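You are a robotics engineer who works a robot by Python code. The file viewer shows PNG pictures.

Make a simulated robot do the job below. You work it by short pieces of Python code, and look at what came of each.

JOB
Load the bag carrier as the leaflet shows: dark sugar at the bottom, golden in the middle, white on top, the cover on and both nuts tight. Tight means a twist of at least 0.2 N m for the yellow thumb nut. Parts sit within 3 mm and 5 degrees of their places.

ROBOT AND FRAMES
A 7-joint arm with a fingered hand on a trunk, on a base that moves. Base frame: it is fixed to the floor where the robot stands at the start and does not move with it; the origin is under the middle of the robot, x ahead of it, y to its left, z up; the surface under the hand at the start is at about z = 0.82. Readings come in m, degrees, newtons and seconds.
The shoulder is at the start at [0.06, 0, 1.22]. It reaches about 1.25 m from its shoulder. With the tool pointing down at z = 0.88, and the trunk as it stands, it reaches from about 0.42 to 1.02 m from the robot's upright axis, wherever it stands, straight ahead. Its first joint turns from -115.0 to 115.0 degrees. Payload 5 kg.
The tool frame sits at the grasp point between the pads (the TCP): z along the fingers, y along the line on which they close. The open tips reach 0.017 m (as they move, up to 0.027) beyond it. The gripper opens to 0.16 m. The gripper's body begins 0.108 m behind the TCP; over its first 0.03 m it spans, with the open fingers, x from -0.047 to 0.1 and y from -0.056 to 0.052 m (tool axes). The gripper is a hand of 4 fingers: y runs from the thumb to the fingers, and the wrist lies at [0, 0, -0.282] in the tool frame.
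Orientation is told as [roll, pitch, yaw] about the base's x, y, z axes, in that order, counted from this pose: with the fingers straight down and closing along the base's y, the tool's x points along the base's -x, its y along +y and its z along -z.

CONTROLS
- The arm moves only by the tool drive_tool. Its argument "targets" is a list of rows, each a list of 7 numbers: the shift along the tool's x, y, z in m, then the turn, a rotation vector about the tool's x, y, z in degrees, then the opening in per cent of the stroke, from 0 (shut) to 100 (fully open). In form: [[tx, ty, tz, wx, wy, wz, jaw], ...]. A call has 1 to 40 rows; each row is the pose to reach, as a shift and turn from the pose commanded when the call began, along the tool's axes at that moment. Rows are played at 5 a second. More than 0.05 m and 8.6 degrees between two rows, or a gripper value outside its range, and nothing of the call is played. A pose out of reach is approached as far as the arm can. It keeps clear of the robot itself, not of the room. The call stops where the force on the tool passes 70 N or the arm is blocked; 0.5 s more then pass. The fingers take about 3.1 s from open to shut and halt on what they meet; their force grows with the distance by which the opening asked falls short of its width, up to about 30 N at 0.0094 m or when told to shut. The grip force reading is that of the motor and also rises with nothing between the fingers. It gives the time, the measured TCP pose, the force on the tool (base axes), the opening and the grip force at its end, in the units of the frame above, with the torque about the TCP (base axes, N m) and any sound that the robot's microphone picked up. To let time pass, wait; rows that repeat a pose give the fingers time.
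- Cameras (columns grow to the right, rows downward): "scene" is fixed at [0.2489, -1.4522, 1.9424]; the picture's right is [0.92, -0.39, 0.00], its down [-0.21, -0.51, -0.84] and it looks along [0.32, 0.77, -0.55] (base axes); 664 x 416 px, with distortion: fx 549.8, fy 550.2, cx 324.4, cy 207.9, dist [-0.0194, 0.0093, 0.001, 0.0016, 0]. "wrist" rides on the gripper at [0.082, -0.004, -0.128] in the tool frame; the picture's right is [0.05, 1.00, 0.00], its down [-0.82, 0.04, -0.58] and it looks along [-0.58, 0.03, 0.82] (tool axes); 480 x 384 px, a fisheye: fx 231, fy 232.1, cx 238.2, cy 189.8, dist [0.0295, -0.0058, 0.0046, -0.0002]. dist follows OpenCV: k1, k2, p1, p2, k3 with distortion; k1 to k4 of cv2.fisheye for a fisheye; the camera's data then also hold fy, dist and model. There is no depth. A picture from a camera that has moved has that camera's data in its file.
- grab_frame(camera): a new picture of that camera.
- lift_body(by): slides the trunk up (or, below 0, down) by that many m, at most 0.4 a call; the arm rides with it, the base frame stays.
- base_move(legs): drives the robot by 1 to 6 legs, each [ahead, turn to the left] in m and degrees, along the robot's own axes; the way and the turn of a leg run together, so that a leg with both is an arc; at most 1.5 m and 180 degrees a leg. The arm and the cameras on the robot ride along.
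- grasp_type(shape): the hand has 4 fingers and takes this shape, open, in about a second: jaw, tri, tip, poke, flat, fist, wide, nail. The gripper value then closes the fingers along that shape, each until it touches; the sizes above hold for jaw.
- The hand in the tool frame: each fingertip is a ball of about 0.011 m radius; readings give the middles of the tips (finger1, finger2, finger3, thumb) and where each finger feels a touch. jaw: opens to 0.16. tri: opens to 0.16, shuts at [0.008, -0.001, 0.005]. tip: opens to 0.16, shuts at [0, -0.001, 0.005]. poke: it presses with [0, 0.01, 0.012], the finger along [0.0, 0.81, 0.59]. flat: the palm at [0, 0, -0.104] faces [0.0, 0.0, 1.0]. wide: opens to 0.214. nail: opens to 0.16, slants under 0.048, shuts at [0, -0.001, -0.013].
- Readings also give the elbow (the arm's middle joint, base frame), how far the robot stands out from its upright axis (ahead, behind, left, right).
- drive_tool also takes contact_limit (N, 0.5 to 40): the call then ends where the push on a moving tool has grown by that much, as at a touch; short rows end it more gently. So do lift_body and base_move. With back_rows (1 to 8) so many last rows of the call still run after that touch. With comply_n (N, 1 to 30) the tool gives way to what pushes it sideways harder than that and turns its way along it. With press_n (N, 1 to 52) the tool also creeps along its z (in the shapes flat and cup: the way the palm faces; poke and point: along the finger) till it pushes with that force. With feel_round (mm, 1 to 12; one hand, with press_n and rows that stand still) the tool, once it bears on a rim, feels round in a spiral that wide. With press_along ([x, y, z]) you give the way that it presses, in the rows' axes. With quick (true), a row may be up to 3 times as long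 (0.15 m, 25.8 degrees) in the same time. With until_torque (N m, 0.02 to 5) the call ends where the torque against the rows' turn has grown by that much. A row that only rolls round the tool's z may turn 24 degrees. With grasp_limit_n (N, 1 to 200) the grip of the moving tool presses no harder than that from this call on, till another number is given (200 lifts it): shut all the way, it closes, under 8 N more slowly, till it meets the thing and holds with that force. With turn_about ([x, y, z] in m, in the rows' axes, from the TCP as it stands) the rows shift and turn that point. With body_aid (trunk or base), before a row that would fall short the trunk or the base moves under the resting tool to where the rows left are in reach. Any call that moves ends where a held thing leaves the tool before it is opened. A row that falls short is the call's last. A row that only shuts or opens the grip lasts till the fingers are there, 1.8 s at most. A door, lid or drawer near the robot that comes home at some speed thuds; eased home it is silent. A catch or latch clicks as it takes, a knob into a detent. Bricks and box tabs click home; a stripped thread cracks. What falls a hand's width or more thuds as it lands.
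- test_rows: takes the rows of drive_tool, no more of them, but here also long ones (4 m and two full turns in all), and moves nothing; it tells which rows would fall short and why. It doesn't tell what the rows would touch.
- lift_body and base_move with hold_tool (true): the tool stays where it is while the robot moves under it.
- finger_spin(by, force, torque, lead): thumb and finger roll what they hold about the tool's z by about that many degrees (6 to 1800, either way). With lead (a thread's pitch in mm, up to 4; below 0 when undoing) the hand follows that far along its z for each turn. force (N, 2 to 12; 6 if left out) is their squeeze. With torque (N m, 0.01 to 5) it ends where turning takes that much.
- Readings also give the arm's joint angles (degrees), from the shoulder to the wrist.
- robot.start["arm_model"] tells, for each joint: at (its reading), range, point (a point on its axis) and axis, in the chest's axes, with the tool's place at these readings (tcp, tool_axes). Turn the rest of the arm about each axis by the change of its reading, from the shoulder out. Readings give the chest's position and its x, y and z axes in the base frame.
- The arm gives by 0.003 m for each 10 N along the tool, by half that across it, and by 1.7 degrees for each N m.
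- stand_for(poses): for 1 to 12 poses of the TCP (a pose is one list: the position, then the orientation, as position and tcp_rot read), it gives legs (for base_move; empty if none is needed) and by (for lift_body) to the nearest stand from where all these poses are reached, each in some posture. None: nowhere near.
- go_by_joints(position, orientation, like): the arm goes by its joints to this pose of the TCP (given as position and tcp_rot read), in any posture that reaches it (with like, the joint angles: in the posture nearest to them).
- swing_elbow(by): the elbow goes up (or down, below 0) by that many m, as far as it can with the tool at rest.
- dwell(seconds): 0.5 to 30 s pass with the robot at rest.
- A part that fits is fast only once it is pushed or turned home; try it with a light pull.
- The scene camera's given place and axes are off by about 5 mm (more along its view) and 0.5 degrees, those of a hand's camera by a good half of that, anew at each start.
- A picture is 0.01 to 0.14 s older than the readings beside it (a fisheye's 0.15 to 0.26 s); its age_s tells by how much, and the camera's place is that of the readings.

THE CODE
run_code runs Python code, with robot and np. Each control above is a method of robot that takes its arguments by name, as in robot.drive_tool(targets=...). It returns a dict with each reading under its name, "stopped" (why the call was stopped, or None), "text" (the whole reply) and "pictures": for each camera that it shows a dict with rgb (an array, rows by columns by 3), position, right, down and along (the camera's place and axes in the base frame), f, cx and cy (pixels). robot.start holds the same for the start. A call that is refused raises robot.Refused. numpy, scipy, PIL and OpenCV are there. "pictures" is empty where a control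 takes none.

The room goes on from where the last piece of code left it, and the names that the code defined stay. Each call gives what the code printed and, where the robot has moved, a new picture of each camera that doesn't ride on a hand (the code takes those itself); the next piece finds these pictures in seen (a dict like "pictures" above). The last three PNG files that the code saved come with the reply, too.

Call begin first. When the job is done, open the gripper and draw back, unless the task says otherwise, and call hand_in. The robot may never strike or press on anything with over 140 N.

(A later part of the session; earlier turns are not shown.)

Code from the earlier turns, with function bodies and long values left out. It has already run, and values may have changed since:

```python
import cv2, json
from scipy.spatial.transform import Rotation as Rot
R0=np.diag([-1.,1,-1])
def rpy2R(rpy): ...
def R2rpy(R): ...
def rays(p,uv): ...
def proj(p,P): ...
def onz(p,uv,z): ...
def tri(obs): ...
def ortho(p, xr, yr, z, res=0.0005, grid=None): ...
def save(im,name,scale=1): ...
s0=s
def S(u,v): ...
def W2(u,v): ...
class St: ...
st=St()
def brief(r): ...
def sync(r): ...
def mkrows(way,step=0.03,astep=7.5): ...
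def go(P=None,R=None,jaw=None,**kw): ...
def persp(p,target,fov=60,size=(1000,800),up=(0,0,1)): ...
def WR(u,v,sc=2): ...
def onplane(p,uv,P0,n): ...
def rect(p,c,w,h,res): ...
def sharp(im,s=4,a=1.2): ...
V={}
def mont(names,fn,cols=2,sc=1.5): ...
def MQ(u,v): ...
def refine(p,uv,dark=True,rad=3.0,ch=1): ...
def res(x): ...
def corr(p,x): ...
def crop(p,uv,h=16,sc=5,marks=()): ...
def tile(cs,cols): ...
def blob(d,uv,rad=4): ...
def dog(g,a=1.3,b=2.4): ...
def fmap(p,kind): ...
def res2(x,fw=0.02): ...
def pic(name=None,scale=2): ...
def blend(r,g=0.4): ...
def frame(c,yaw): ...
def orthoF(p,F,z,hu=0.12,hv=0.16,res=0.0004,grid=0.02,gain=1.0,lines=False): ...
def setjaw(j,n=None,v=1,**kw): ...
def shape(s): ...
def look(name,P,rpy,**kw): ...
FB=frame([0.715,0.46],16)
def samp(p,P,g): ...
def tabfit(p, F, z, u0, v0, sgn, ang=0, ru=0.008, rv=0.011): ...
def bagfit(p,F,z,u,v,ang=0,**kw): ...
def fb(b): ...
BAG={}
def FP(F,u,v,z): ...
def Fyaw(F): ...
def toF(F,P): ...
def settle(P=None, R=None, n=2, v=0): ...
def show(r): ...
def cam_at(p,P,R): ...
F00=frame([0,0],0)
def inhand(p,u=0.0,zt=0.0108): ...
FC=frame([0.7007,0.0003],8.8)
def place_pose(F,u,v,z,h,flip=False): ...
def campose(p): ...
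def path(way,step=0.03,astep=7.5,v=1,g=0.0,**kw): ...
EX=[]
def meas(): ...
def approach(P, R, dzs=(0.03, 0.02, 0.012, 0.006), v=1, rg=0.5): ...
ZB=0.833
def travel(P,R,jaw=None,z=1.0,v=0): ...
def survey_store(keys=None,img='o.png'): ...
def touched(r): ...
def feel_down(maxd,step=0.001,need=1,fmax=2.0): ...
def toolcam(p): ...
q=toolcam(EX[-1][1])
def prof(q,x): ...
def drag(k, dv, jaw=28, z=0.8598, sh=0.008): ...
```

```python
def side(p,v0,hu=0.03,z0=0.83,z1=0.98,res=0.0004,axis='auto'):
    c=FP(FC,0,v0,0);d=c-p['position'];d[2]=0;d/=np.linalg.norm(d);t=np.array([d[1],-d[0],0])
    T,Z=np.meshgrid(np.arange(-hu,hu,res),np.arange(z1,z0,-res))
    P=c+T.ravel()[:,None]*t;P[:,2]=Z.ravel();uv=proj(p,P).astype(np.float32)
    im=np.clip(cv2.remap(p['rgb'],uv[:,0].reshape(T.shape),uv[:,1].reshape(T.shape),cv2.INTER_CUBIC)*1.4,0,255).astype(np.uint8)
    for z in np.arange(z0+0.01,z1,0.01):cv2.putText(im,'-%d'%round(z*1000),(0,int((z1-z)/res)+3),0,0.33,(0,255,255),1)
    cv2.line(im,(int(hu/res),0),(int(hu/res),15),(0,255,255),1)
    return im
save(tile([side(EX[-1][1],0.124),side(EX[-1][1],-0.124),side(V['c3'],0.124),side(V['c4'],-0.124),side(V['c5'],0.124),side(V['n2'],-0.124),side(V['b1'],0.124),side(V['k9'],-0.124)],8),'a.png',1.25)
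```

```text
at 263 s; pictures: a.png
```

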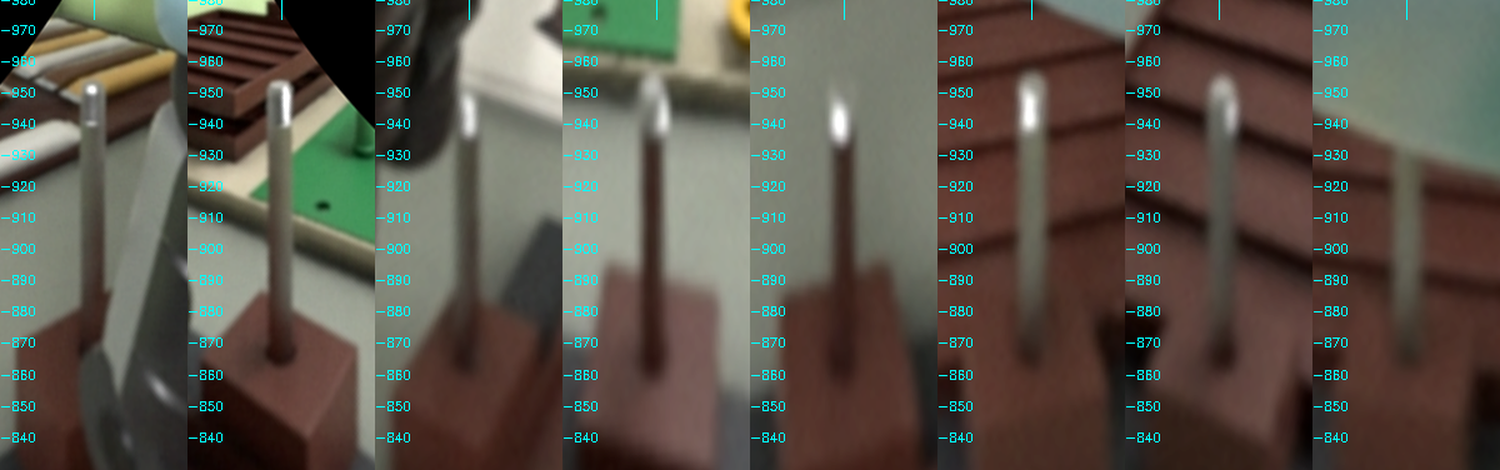

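```python
def yaw_now():
    y=R2rpy(st.R)[2];return y-360 if y>100 else y
def turn_to(yaw,jaw=None):
    y=yaw_now()
    if abs(yaw-y)>100: go(None,rpy2R([0,0,(y+yaw)/2]),jaw,v=0,astep=8.4)
    r=go(None,rpy2R([0,0,yaw]),jaw,v=0,astep=8.4)
    if r['stopped'] or 'out of reach' in r['text']: print(r['text'])
    return r
def bookcam(p): return cam_at(p,st.P,st.R)
ZG=0.8455;ZT=ZG-ZB
def pick_above(k,off=0.04,flip=False,jaw=13):
    b=BAG[k];s=1 if flip else -1
    def pose(b,z):
        a=np.radians(b[2]);R=rpy2R([0,0,16+b[2]-(180 if flip else 0)])
        return FP(FB,b[0]+s*off*np.cos(a),b[1]+s*off*np.sin(a),z)+R[:,1]*0.0005,R
    P,R=pose(b,0.875)
    yaw=16+b[2]-(180 if flip else 0)
    if abs(yaw-yaw_now())>60:
        travel(FP(FB,-0.08,-0.1,1.0),rpy2R([0,0,yaw_now()]),jaw);turn_to(yaw,jaw)
    travel(P+[0,0,0.07],R,jaw,z=1.0);setjaw(jaw,3,v=0)
    p=approach(P,R,(0.05,0.025,0.01),v=0)
    for i in range(2):
        n=bagfit(bookcam(p),FB,ZB,b[0],b[1],b[2],ru=0.006,rv=0.007);print('  sees',k,fb(n))
        if n[4]>12 and abs(n[3]-0.1715)<0.004: b=n
        else: print('  (not used)')
        P,R=pose(b,0.868);go(P,R,v=0);Pm,Rm,p,r=meas()
    BAG[k]=b
    return p
p=pick_above('F5',0.04,True,17)
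print(st.last['joint angles'],st.last['elbow'])
save(np.clip(p['rgb'][::-1,::-1]*1.3,0,255).astype(np.uint8),'a.png',2)
```

```text
sees F5 u -75.4 v -69.5 ang 0.2 len 172.5 q 55
  sees F5 u -77.1 v -68.8 ang 0.3 len 173.8 q 45
[-46.1, 55.9, -23.0, 88.3, 28.8, 42.0, 84.2] [0.3711, 0.3018, 1.4661]
at 278 s; pictures: scene, a.png
```

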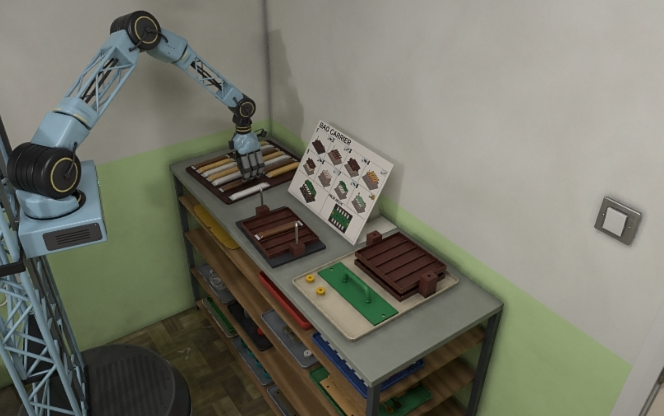

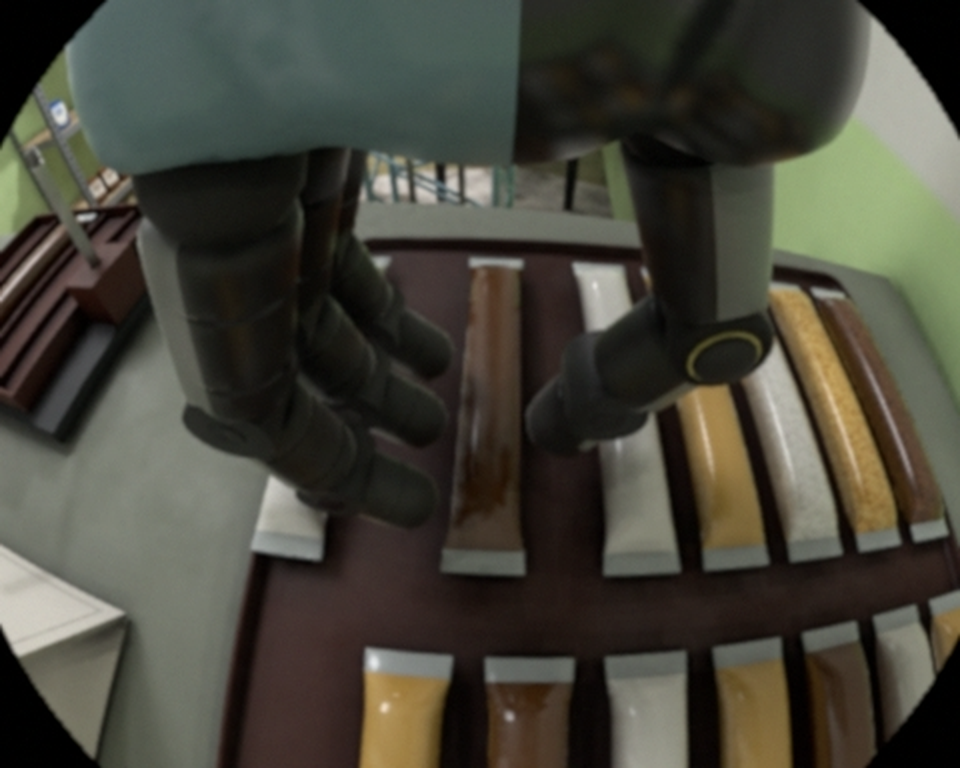

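```python
def inhand(p,u=0.0,zt=None):
    return bagfit(cam_at(p,[0,0,0],R0),F00,-(zt or ZT),u,0,ru=0.012,rv=0.008)
def inhand2(p,u):
    # fit height and tilt as well: the bag's ends in the tool frame, from its known length and seam width
    out=[]
    for zt in (ZT-0.003,ZT,ZT+0.003): out.append(inhand(p,u,zt))
    out=np.array(out);z=np.interp(0.1713,out[:,3],[ZT-0.003,ZT,ZT+0.003])
    return inhand(p,u,z),z
def pick_down(k,off=0.04,crowded=False):
    z0=st.P[2]
    if crowded:
        r=go([st.P[0],st.P[1],0.8505],step=0.003,contact_limit=5,v=0);show(r)
        r=setjaw(16,4,v=0)
    r=go([st.P[0],st.P[1],ZG],step=0.003,contact_limit=5,v=0);show(r)
    r=setjaw(0,7,v=0,grasp_limit_n=5);show(r);zg=r['position'][2]
    r=go(st.P+[0,0,0.048],step=0.008,v=0);r=robot.dwell(seconds=0.5);show(r)
    p=pic();h,z=inhand2(p,off);print('  in hand',fb(h),'zt %.1f'%(z*1000))
    return p,h
p,h=pick_down('F5')
save(np.clip(p['rgb'][::-1,::-1]*1.3,0,255).astype(np.uint8),'a.png',2)
```

```text
[0.698, 0.383, 0.8456] w 0.027 f 0.0 F [0.5, -0.1, -0.6] touch None 
   [0.6981, 0.383, 0.8461] w 0.02 f 4.9 F [-0.08, -0.25, 0.25] touch [[0.0301, 0.0126, 0.0087], [-0.0003, 0.0121, 0.0089], [-0.0299, 0.0116, 0.0087], [0.0004, -0.0143, 0.0076]] 
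   [0.6964, 0.3825, 0.893] w 0.02 f 4.6 F [0.08, 0.19, -0.51] touch [[0.0301, 0.0124, 0.0096], [0.0008, 0.0121, 0.008], [-0.0301, 0.0116, 0.0098], [0.0006, -0.0141, 0.0075]] 
  in hand u 37.1 v -0.9 ang -0.1 len 171.3 q 26 zt 13.0
at 284 s; pictures: scene, a.png
```

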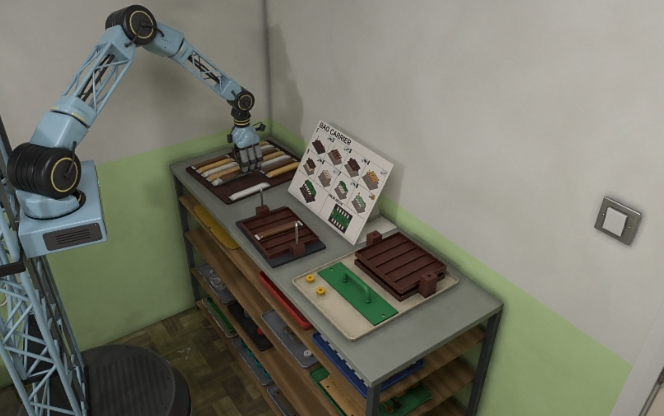

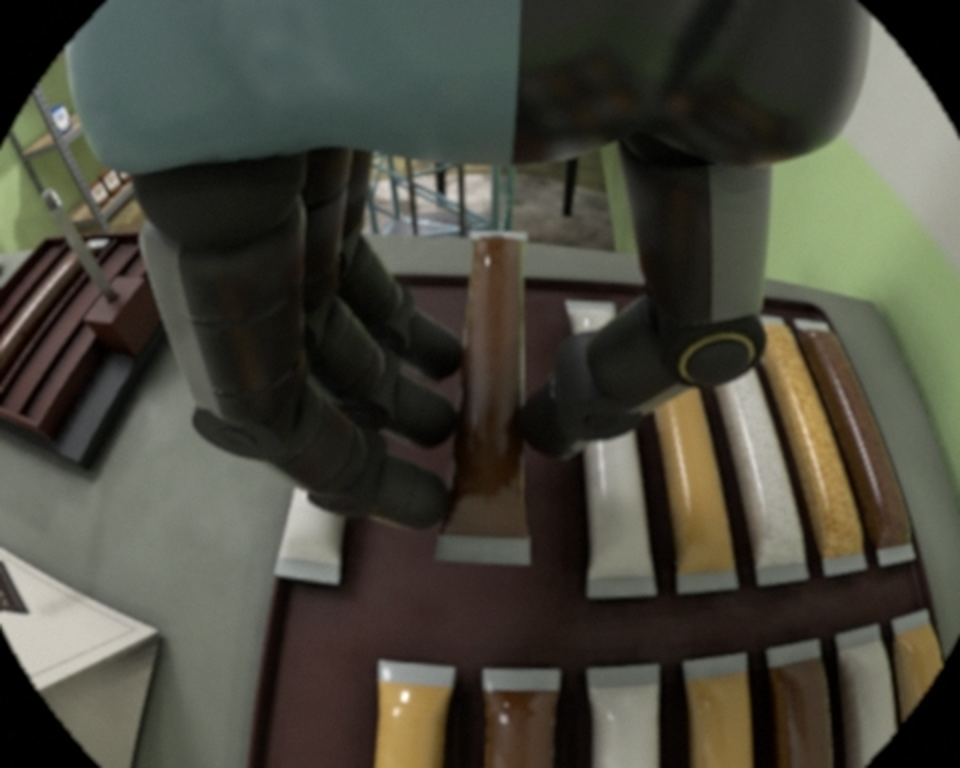

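```python
LV=[0.8475,0.8475+0.0345,0.8475+0.069]   # mid-height of a bag on each level
def approach(P,R,dzs=(0.03,0.02,0.012,0.006),v=1,rg=0.35,cl=None):
    P=np.array(P,float)
    for i,dz in enumerate(dzs):
        kw={'contact_limit':cl} if cl and i else {}
        r=go(P+[0,0,dz],R,v=0,step=0.02 if not kw else 0.005,**kw)
        if r['stopped']: show(r);raise RuntimeError('stopped on approach')
        Pm,Rm,p,r=meas();e=Pm-st.P;er=Rot.from_matrix(Rm@st.R.T).as_rotvec()
        g=[0.9,0.55,0.4,0.3,0.25,0.2,0.2,0.2][i]
        st.P=st.P+g*e;st.R=Rot.from_rotvec(er*g*rg).as_matrix()@st.R
        if v: print('  err',(e*1000).round(1),np.degrees(er).round(2))
    return p
def carry(v,lev,h,flip,dz):
    P,R=place_pose(FC,0,v,LV[lev]+dz,h,flip)
    travel([P[0],P[1],1.005],R,0,z=1.005)
    p=approach(P,R,(1.0-P[2],0.045,0.025,0.012,0.005),cl=5,v=0)
    r=go(P,R,step=0.002,contact_limit=4,v=0);Pm,Rm,p,r=meas();show(r);print('  off',((toF(FC,Pm)-toF(FC,P))*1000).round(1),R2rpy(Rm).round(1))
    return p
p=carry(0.084,0,h,True,0.0205)
h2,z=inhand2(p,0.04);print(fb(h2),z)
save(np.clip(p['rgb'][::-1,::-1]*1.4,0,255).astype(np.uint8),'a.png',2)
```

```text
[0.7238, 0.0886, 0.8685] w 0.0197 f 4.7 F [0.07, -0.33, 0.38] touch [[0.0304, 0.0126, 0.0084], [-0.0004, 0.0117, 0.0078], [-0.03, 0.0115, 0.0093], [0.0002, -0.0145, 0.008]] 
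  off [-0.9 -0.   0.4] [  -0.    -0.  -171.2]
u 36.5 v -1.0 ang -0.3 len 171.3 q 34 0.011853677747871093
at 298 s; pictures: scene, a.png
```

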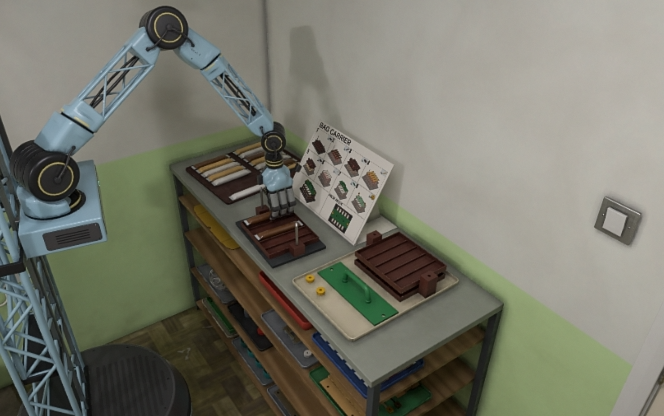

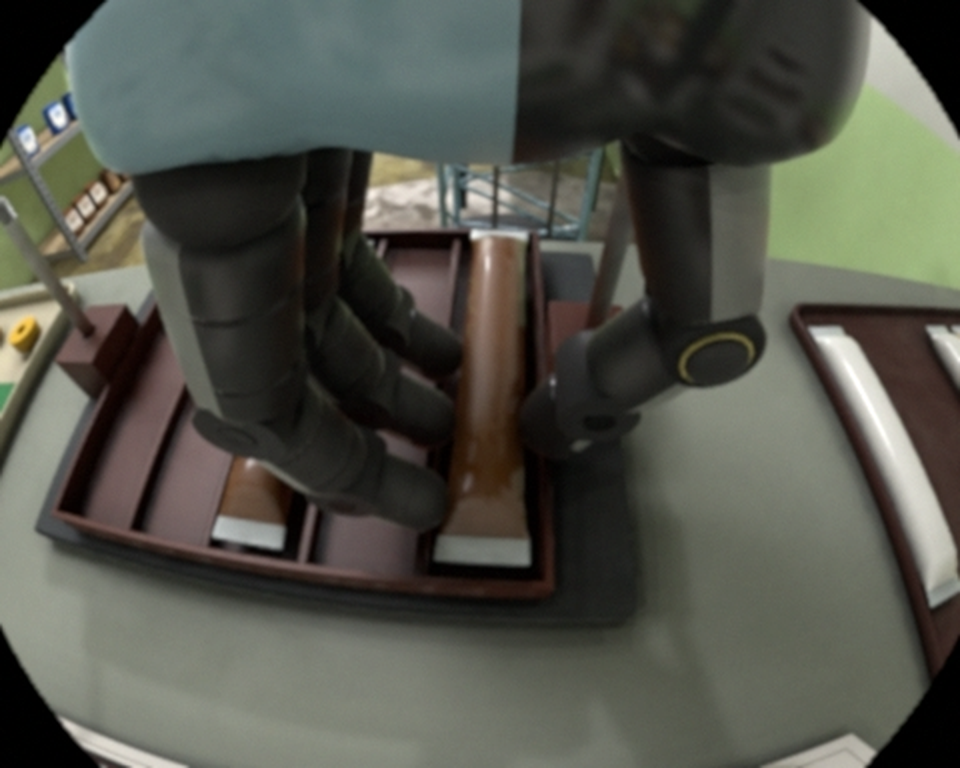

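```python
def release(v,lev,jaw=17):
    r=setjaw(jaw,4,v=0);show(r);p=pic()
    b=bagfit(p,FC,LV[lev],0,v,ru=0.005,rv=0.007);print('  lies',fb(b),'| dv %.1f'%((b[1]-v)*1000))
    go([st.P[0],st.P[1],1.005],step=0.015,v=0)
    return p
p=release(0.084,0)
save(np.clip(p['rgb'][::-1,::-1]*1.4,0,255).astype(np.uint8),'a.png',2)
p=pick_above('F0',0.04,True,13) if False else None
```

```text
[0.7238, 0.0886, 0.8683] w 0.0274 f 0.1 F [-0.13, -0.16, 0.17] touch None 
  lies u -0.3 v 82.8 ang -0.0 len 172.3 q 49 | dv -1.3
at 303 s; pictures: scene, a.png
```

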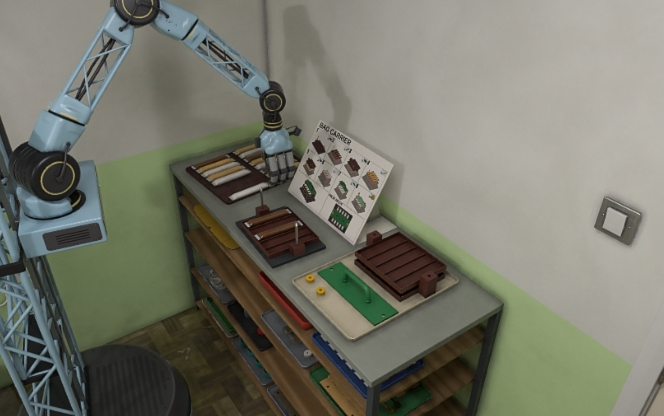

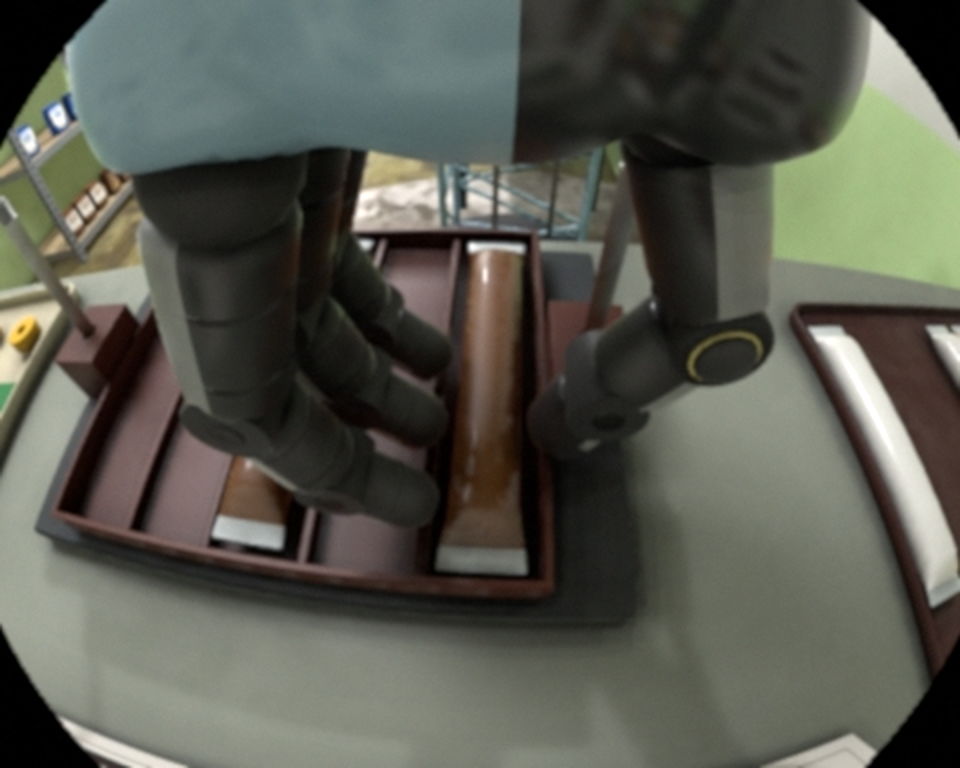

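```python
del BAG['F5']
def wallgap(P): return (np.array([0.3538,0.6503])-np.array(P[:2]))@np.array([-np.sin(np.radians(12.6)),np.cos(np.radians(12.6))])
r=travel(FP(FB,-0.035,0.06,1.0),rpy2R([0,0,-164]),13);print(r['elbow'],wallgap(r['elbow']),r['joint angles'])
r=robot.swing_elbow(by=0.1);print(r['elbow'],wallgap(r['elbow']),r['joint angles'])
r=go(FP(FB,-0.035,0.12,1.0),v=0);print(r['elbow'],wallgap(r['elbow']),wallgap(r['position']),r['joint angles'])
p=pic('a.png')
```

```text
[0.2991, 0.3262, 1.5107] 0.30436218723995717 [-56.3, 49.9, -26.4, 80.6, 24.3, 55.0, 98.0]
[0.343, 0.2784, 1.5281] 0.3605874967579375 [-45.3, 47.3, -8.3, 80.5, 7.4, 52.5, 109.0]
[0.3368, 0.3063, 1.5074] 0.33200693100318784 0.14825584671996528 [-49.0, 50.1, -8.5, 75.0, 7.6, 55.4, 113.1]
at 308 s; pictures: scene, a.png
```

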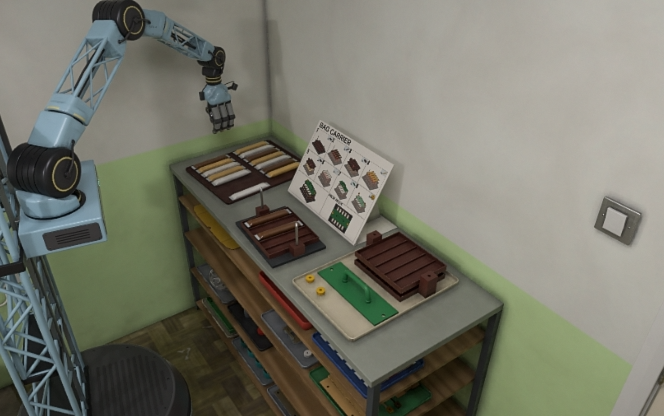

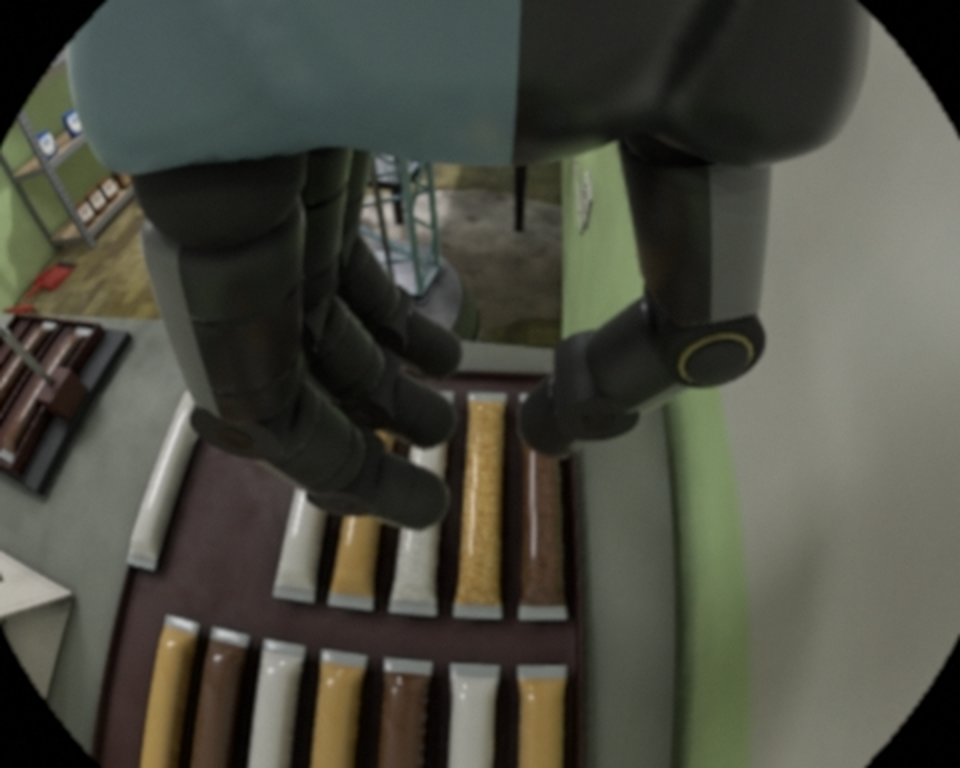

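```python
print([toF(FB,a) for a in onz(p,[WR(672,500),WR(676,620)],0.82)],[toF(FB,a) for a in onz(p,[WR(563,200),WR(562,330)],0)])
r=go(FP(FB,-0.035,0.153,1.0),v=0,contact_limit=4,step=0.005);show(r)
if not r['stopped']:
    p=pick_above('F0',0.04,True,13)
    save(np.clip(p['rgb'][::-1,::-1]*1.3,0,255).astype(np.uint8),'a.png',2);show(st.last)
```

```text
[array([-0.0773,  0.2586,  0.82  ]), array([0.0124, 0.2514, 0.82  ])] [array([-1.8123,  0.4074,  0.    ]), array([-0.997 ,  0.3409,  0.    ])]
   [0.6377, 0.5992, 0.9991] w 0.0211 f 0.0 F [-0.5, 0.4, -0.4] touch None 
  sees F0 u -77.0 v 153.5 ang 0.2 len 173.8 q 49
  sees F0 u -76.7 v 153.0 ang 0.5 len 175.0 q 49
   [0.6359, 0.5959, 0.8682] w 0.0211 f 0.0 F [-0.27, -0.17, 0.15] touch None
at 318 s; pictures: scene, a.png
```

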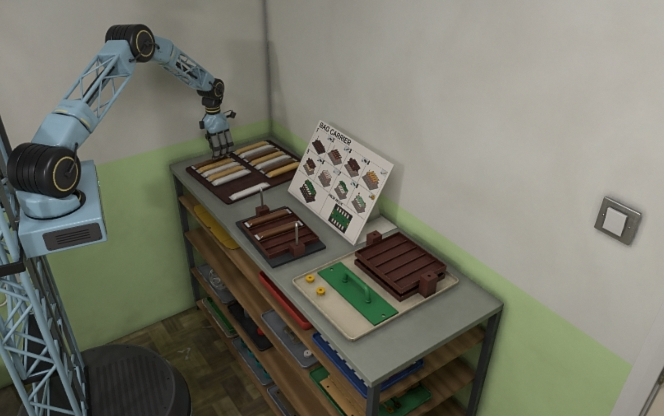

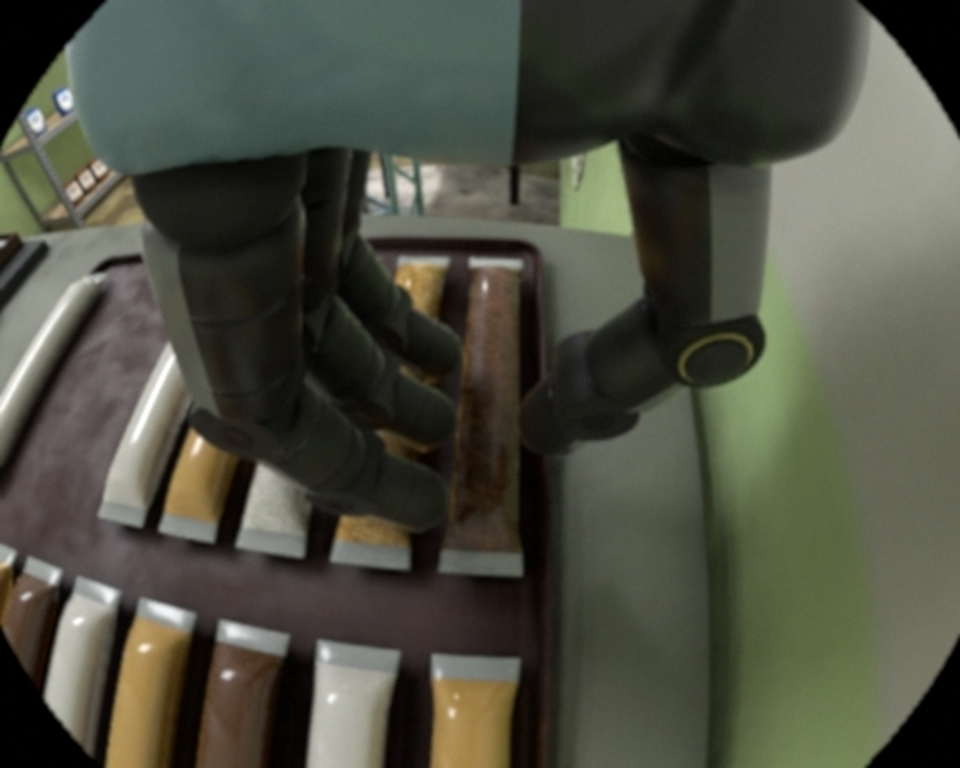

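```python
p,h=pick_down('F0',0.04,crowded=True)
save(np.clip(p['rgb'][::-1,::-1]*1.3,0,255).astype(np.uint8),'a.png',2)
```

```text
[0.6382, 0.5971, 0.8512] w 0.0211 f 0.1 F [-0.8, 0.7, 0.9] touch [None, None, None, [-0.003, -0.0194, 0.0149]] 
   [0.639, 0.5977, 0.8473] w 0.025 f 0.0 F [-0.8, 0.7, 3.4] touch [None, None, None, [0.0, -0.0252, 0.0162]] 
   [0.6387, 0.5973, 0.8479] w 0.0216 f 5.1 F [-0.79, 0.69, 3.3] touch [[0.0294, 0.0104, 0.0094], [0.0, 0.0113, 0.009], [-0.0297, 0.0112, 0.0081], [-0.0007, -0.018, 0.0122]] 
   [0.6384, 0.5972, 0.8645] w 0.0 f 5.0 F [0.05, 0.14, 0.08] touch None 
  in hand u 31.4 v 1.5 ang 1.6 len 163.8 q 5 zt 15.5
at 325 s; pictures: scene, a.png
```

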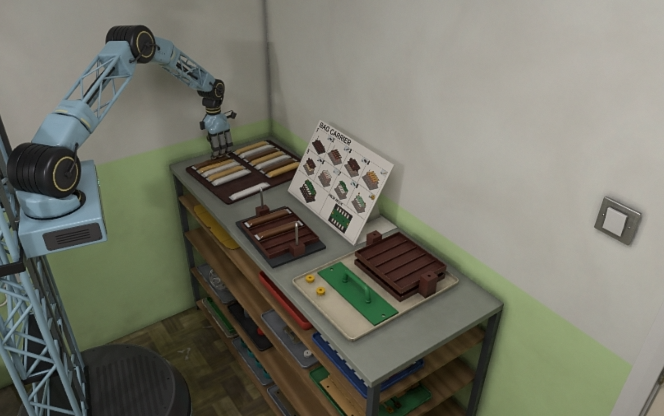

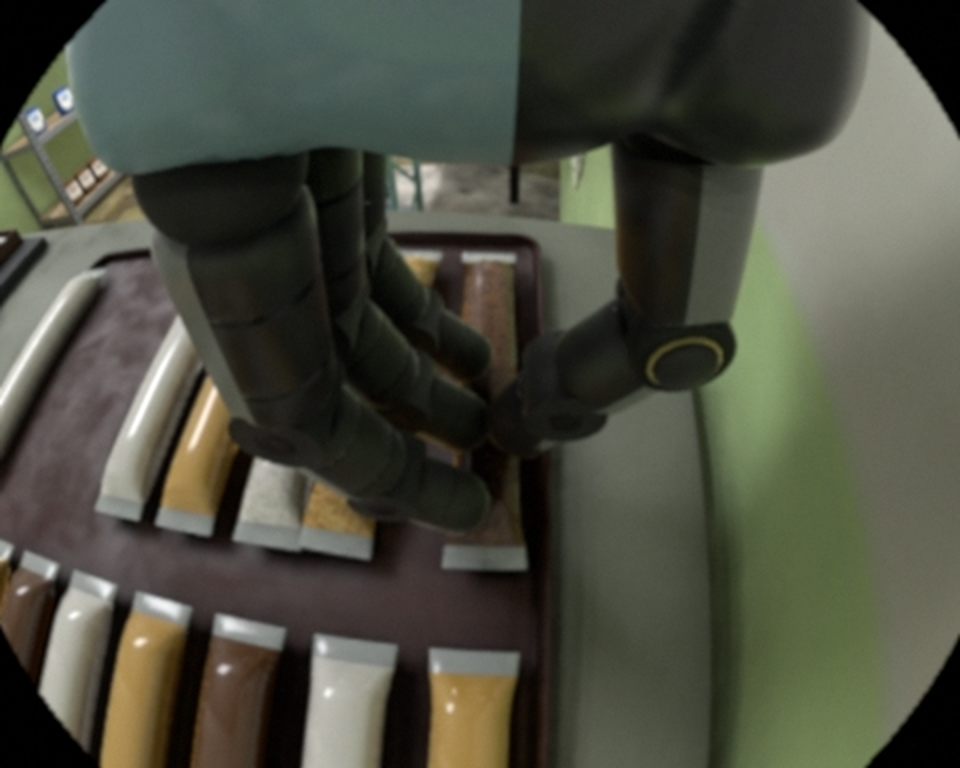

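```python
sync(st.last);ZG=0.8443;ZT=ZG-ZB
go(st.P+[0,0,0.06],step=0.015,v=0)
travel(FP(FB,-0.08,-0.05,1.0),rpy2R([0,0,-164]),45);turn_to(16)
BAG['F1'][1:3]=[0.104,-4]
p=survey_store()
```

```text
F0 u -75.0 v 152.2 ang 2.3 len 171.8 q 53 
F1 u -75.8 v 103.6 ang -2.8 len 171.8 q 28 
F2 u -74.9 v 70.5 ang 0.3 len 171.3 q 39 
F3 u -74.6 v 29.6 ang 0.4 len 171.3 q 65 
F4 u -74.1 v -10.6 ang 0.6 len 171.2 q 64 
F7 u -73.6 v -145.1 ang 0.4 len 171.8 q 45 
B0 u 125.3 v 154.4 ang 0.9 len 172.8 q 28 
B1 u 125.3 v 113.5 ang 0.5 len 172.2 q 44 
B2 u 126.0 v 72.2 ang 0.3 len 172.8 q 42 
B3 u 126.3 v 31.0 ang 0.3 len 172.8 q 48 
B4 u 126.6 v -9.9 ang 0.4 len 172.5 q 46 
B5 u 126.9 v -51.3 ang 0.3 len 172.2 q 49 
B6 u 127.4 v -92.1 ang 0.4 len 172.8 q 45
at 335 s; pictures: scene, o.png
```

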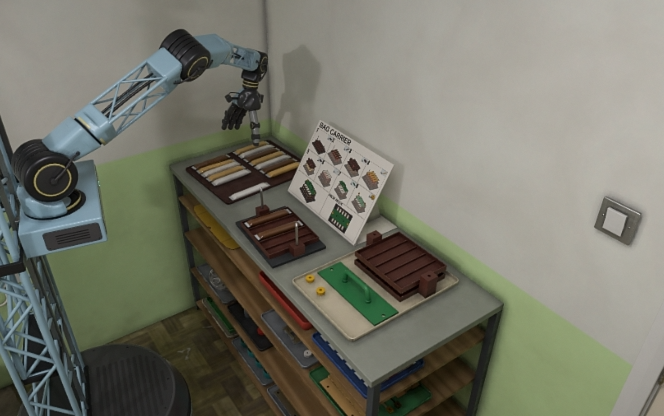

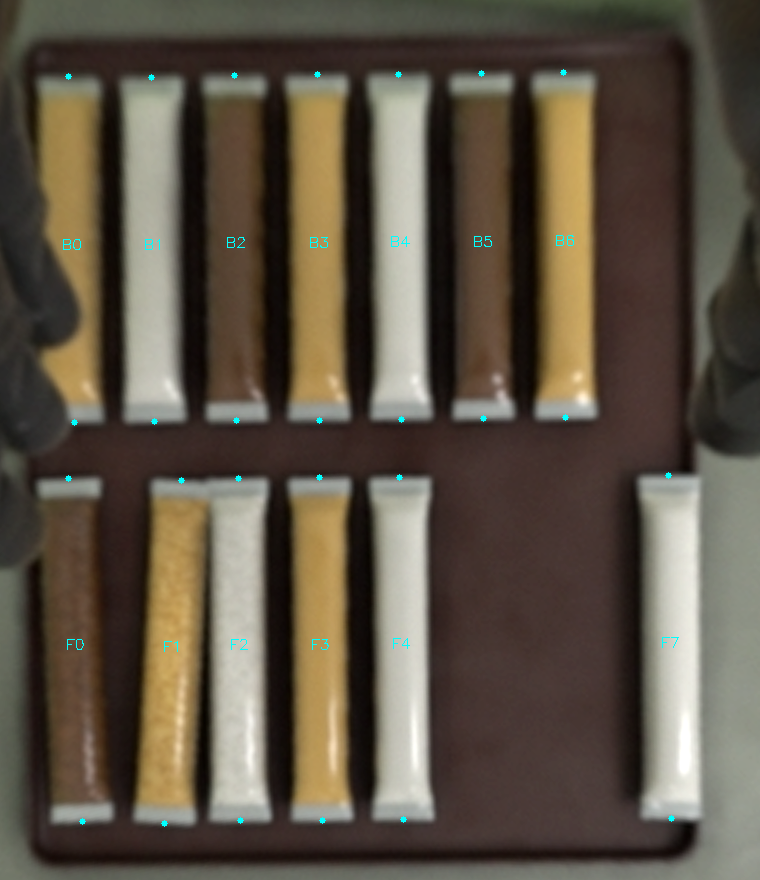

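```python
def drag(k,vt,jaw=45,sh=0.007,ut=None):
    b=BAG[k];dv=vt-b[1];half=jaw*0.0008;roll=-2.5 if dv<0 else 2.5
    R=rpy2R([roll,0,16+b[2]]);a=np.radians(b[2])
    o=sh-(half+0.010) if dv<0 else -sh+(half+0.0125)
    P=FP(FB,b[0]-o*np.sin(a),b[1]+o*np.cos(a),0.8665)
    travel(P+[0,0,0.025],R,jaw,z=0.89)
    if abs(st.last['grip_width']-jaw*0.0016)>0.003: setjaw(jaw,8,v=0)
    approach(P,R,(0.015,0.006,0),v=0)
    r=feel_down(0.009,need=1,fmax=1.2)
    go(st.P-[0,0,0.0006],v=0);r=robot.dwell(seconds=0.5);show(r)
    o2=FP(FB,b[0] if ut is None else ut,vt+o,st.P[2])
    r=go(o2,rpy2R([roll,0,16]),step=0.004,v=0,contact_limit=8);show(r)
    go(st.P+[0,0,0.025],step=0.01,v=0)
    BAG[k][1]=vt;BAG[k][2]=0
    if ut is not None: BAG[k][0]=ut
drag('F4',-0.090);drag('F3',-0.034)
p=survey_store(['F2','F3','F4'])
```

```text
[0.6564, 0.3921, 0.8622] w 0.0727 f 0.1 F [0.19, 0.63, 2.59] touch [[0.0296, 0.0442, 0.015], None, [-0.0329, 0.0454, 0.0183], None] 
   [0.6804, 0.3159, 0.8629] w 0.0724 f 0.0 F [-0.7, -0.8, 1.4] touch [[0.0271, 0.0458, 0.0177], None, None, None] 
   [0.6438, 0.4311, 0.8631] w 0.0725 f 0.0 F [-0.24, 0.18, 2.03] touch [[0.03, 0.043, 0.0165], None, [-0.0331, 0.0456, 0.017], None] 
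   [0.6621, 0.3697, 0.8629] w 0.0725 f 0.1 F [0.1, 0.7, 2.1] touch [[0.0333, 0.0454, 0.0168], [0.0007, 0.0438, 0.0164], [-0.0296, 0.0435, 0.015], None] 
F2 u -73.4 v 71.7 ang 0.2 len 171.2 q 35 
F3 u -73.9 v -35.0 ang -0.3 len 171.2 q 60 
F4 u -71.6 v -91.1 ang 0.3 len 171.3 q 62
at 370 s; pictures: scene, o.png
```

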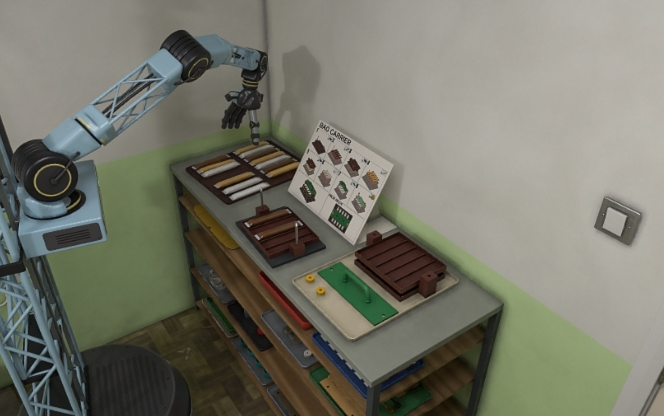

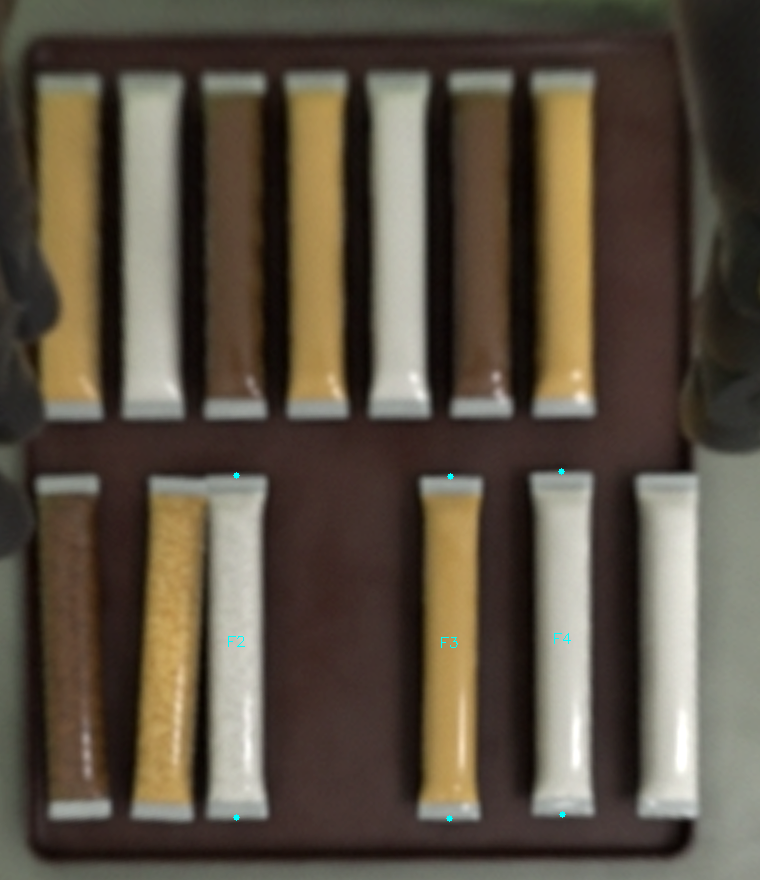

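```python
drag('F2',0.021);drag('F1',0.077);drag('F0',0.135)
drag('B6',-0.128);drag('B5',-0.071)
p=survey_store()
```

```text
[0.6367, 0.4694, 0.8638] w 0.0723 f 0.1 F [-0.26, 0.14, 0.31] touch [None, [0.0031, 0.0457, 0.0168], None, None] 
   [0.65, 0.4213, 0.8624] w 0.0726 f 0.0 F [-1.2, 0.1, 0.4] touch None 
   [0.6241, 0.4992, 0.8649] w 0.0724 f 0.0 F [0.32, 0.06, 3.55] touch [None, None, [-0.0289, 0.047, 0.0192], None] 
   [0.6322, 0.4732, 0.8625] w 0.0723 f 0.1 F [0.1, -1.3, 0.7] touch None 
   [0.6123, 0.5476, 0.8629] w 0.0727 f 0.2 F [-0.15, 0.3, 0.51] touch [None, [0.0031, 0.0448, 0.0164], None, None] 
   [0.6189, 0.5322, 0.8621] w 0.0727 f 0.0 F [-0.5, 0.2, 2.4] touch [[0.0322, 0.0453, 0.0176], [0.002, 0.0448, 0.0167], [-0.0257, 0.046, 0.0168], None] 
   [0.8748, 0.3709, 0.8631] w 0.0728 f 0.1 F [0.03, 0.64, 2.6] touch [[0.0298, 0.0433, 0.0163], [0.0022, 0.0449, 0.0172], [-0.0299, 0.0422, 0.016], None] 
   [0.8838, 0.3364, 0.8639] w 0.0718 f 0.1 F [0.6, 1.0, 1.3] touch [[0.03, 0.0433, 0.0164], [0.0001, 0.0442, 0.016], [-0.0299, 0.0442, 0.016], [0.0112, -0.0657, -0.0841]] 
   [0.862, 0.41, 0.8637] w 0.0722 f 0.2 F [-0.08, 0.06, 1.32] touch [[0.0301, 0.0464, 0.0169], None, None, None] 
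   [0.8675, 0.3891, 0.8628] w 0.072 f 0.1 F [-0.1, 0.1, 1.3] touch [[0.0304, 0.0462, 0.0179], None, [-0.031, 0.0461, 0.0185], None] 
F0 u -71.1 v 134.1 ang -0.4 len 172.2 q 56 
F1 u -73.9 v 91.3 ang -1.7 len 172.5 q 11 BAD
F2 u -73.1 v 18.7 ang -0.7 len 171.8 q 63 
F3 u -73.7 v -35.0 ang -0.3 len 171.8 q 59 
F4 u -71.4 v -91.4 ang 0.4 len 171.8 q 63 
F7 u -72.2 v -144.2 ang 0.3 len 172.3 q 47 
B0 u 127.2 v 155.5 ang 0.8 len 173.0 q 29 
B1 u 127.4 v 114.4 ang 0.2 len 172.3 q 41 
B2 u 127.8 v 73.2 ang 0.3 len 173.3 q 44 
B3 u 128.1 v 32.0 ang 0.3 len 172.8 q 44 
B4 u 128.4 v -9.1 ang 0.2 len 172.8 q 46 
B5 u 128.9 v -72.5 ang 0.2 len 172.8 q 47 
B6 u 128.5 v -129.9 ang 0.2 len 172.8 q 42
at 436 s; pictures: scene, o.png
```

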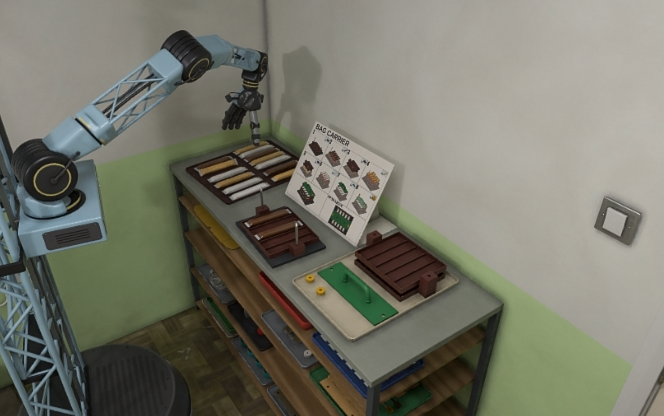

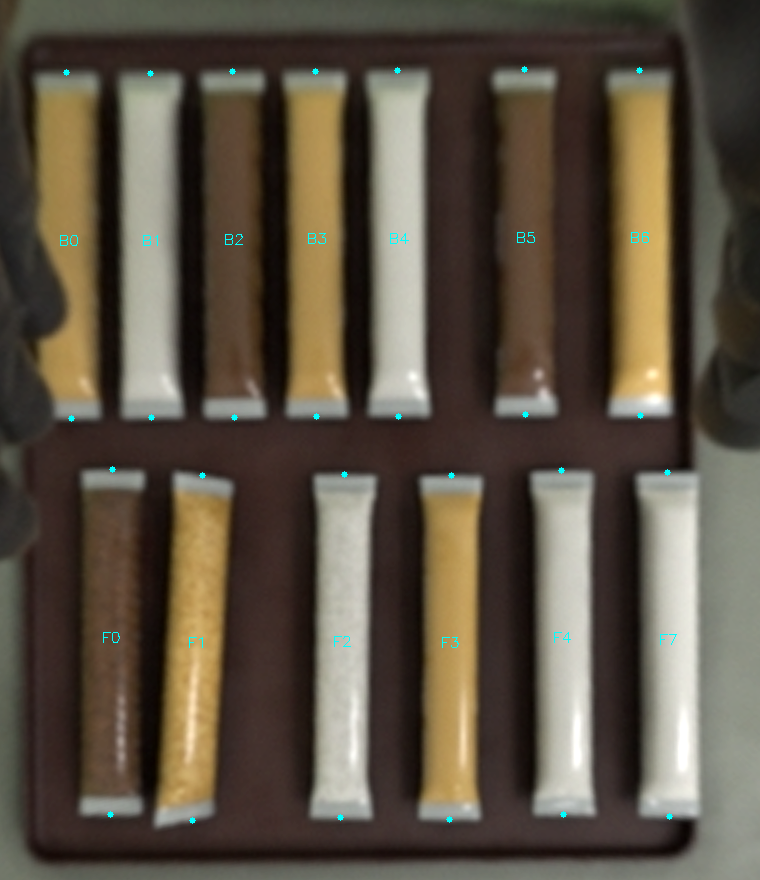

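```python
s1=seen['scene']
save(np.hstack([s0['rgb'][105:265,265:415],s1['rgb'][105:265,265:415]]),'s.png',4.5)
print(onz(p,[WR(0,0)],0.82) is None)
BAG['F1'][:3]=[-0.074,0.094,-2.5]
look('f1',FP(FB,-0.15,0.08,0.90),[0,-15,16])
save(np.clip(persp(V['f1'],FP(FB,-0.12,0.07,0.833),70,(1200,700))*1.3,0,255).astype(np.uint8),'a.png')
look('lf',[0.72,0.22,1.02],[0,0,12])
save(np.hstack([orthoF(q,frame([0.9,0.2],12),0.821,0.2,0.17,res=0.0005) for q in (V['b1'],V['lf'])]),'b.png')
```

```text
False
time_s 438.8 | position [0.547, 0.498, 0.9008] | tcp_rot [0.0, -15.0, 15.9] | wrist_force [0.0, -0.3, 0.3] | wrist_torque [-0.02, 0.02, -0.01] | grip_width 0.1593 | finger_force 0.0 | stopped: None
time_s 442.6 | position [0.7199, 0.2187, 1.0197] | tcp_rot [-0.1, -0.3, 12.0] | wrist_force [0.0, 0.6, -0.1] | wrist_torque [-0.04, 0.01, 0.0] | grip_width 0.1594 | finger_force 0.1 | stopped: None
at 443 s; pictures: scene, s.png, a.png, b.png
```

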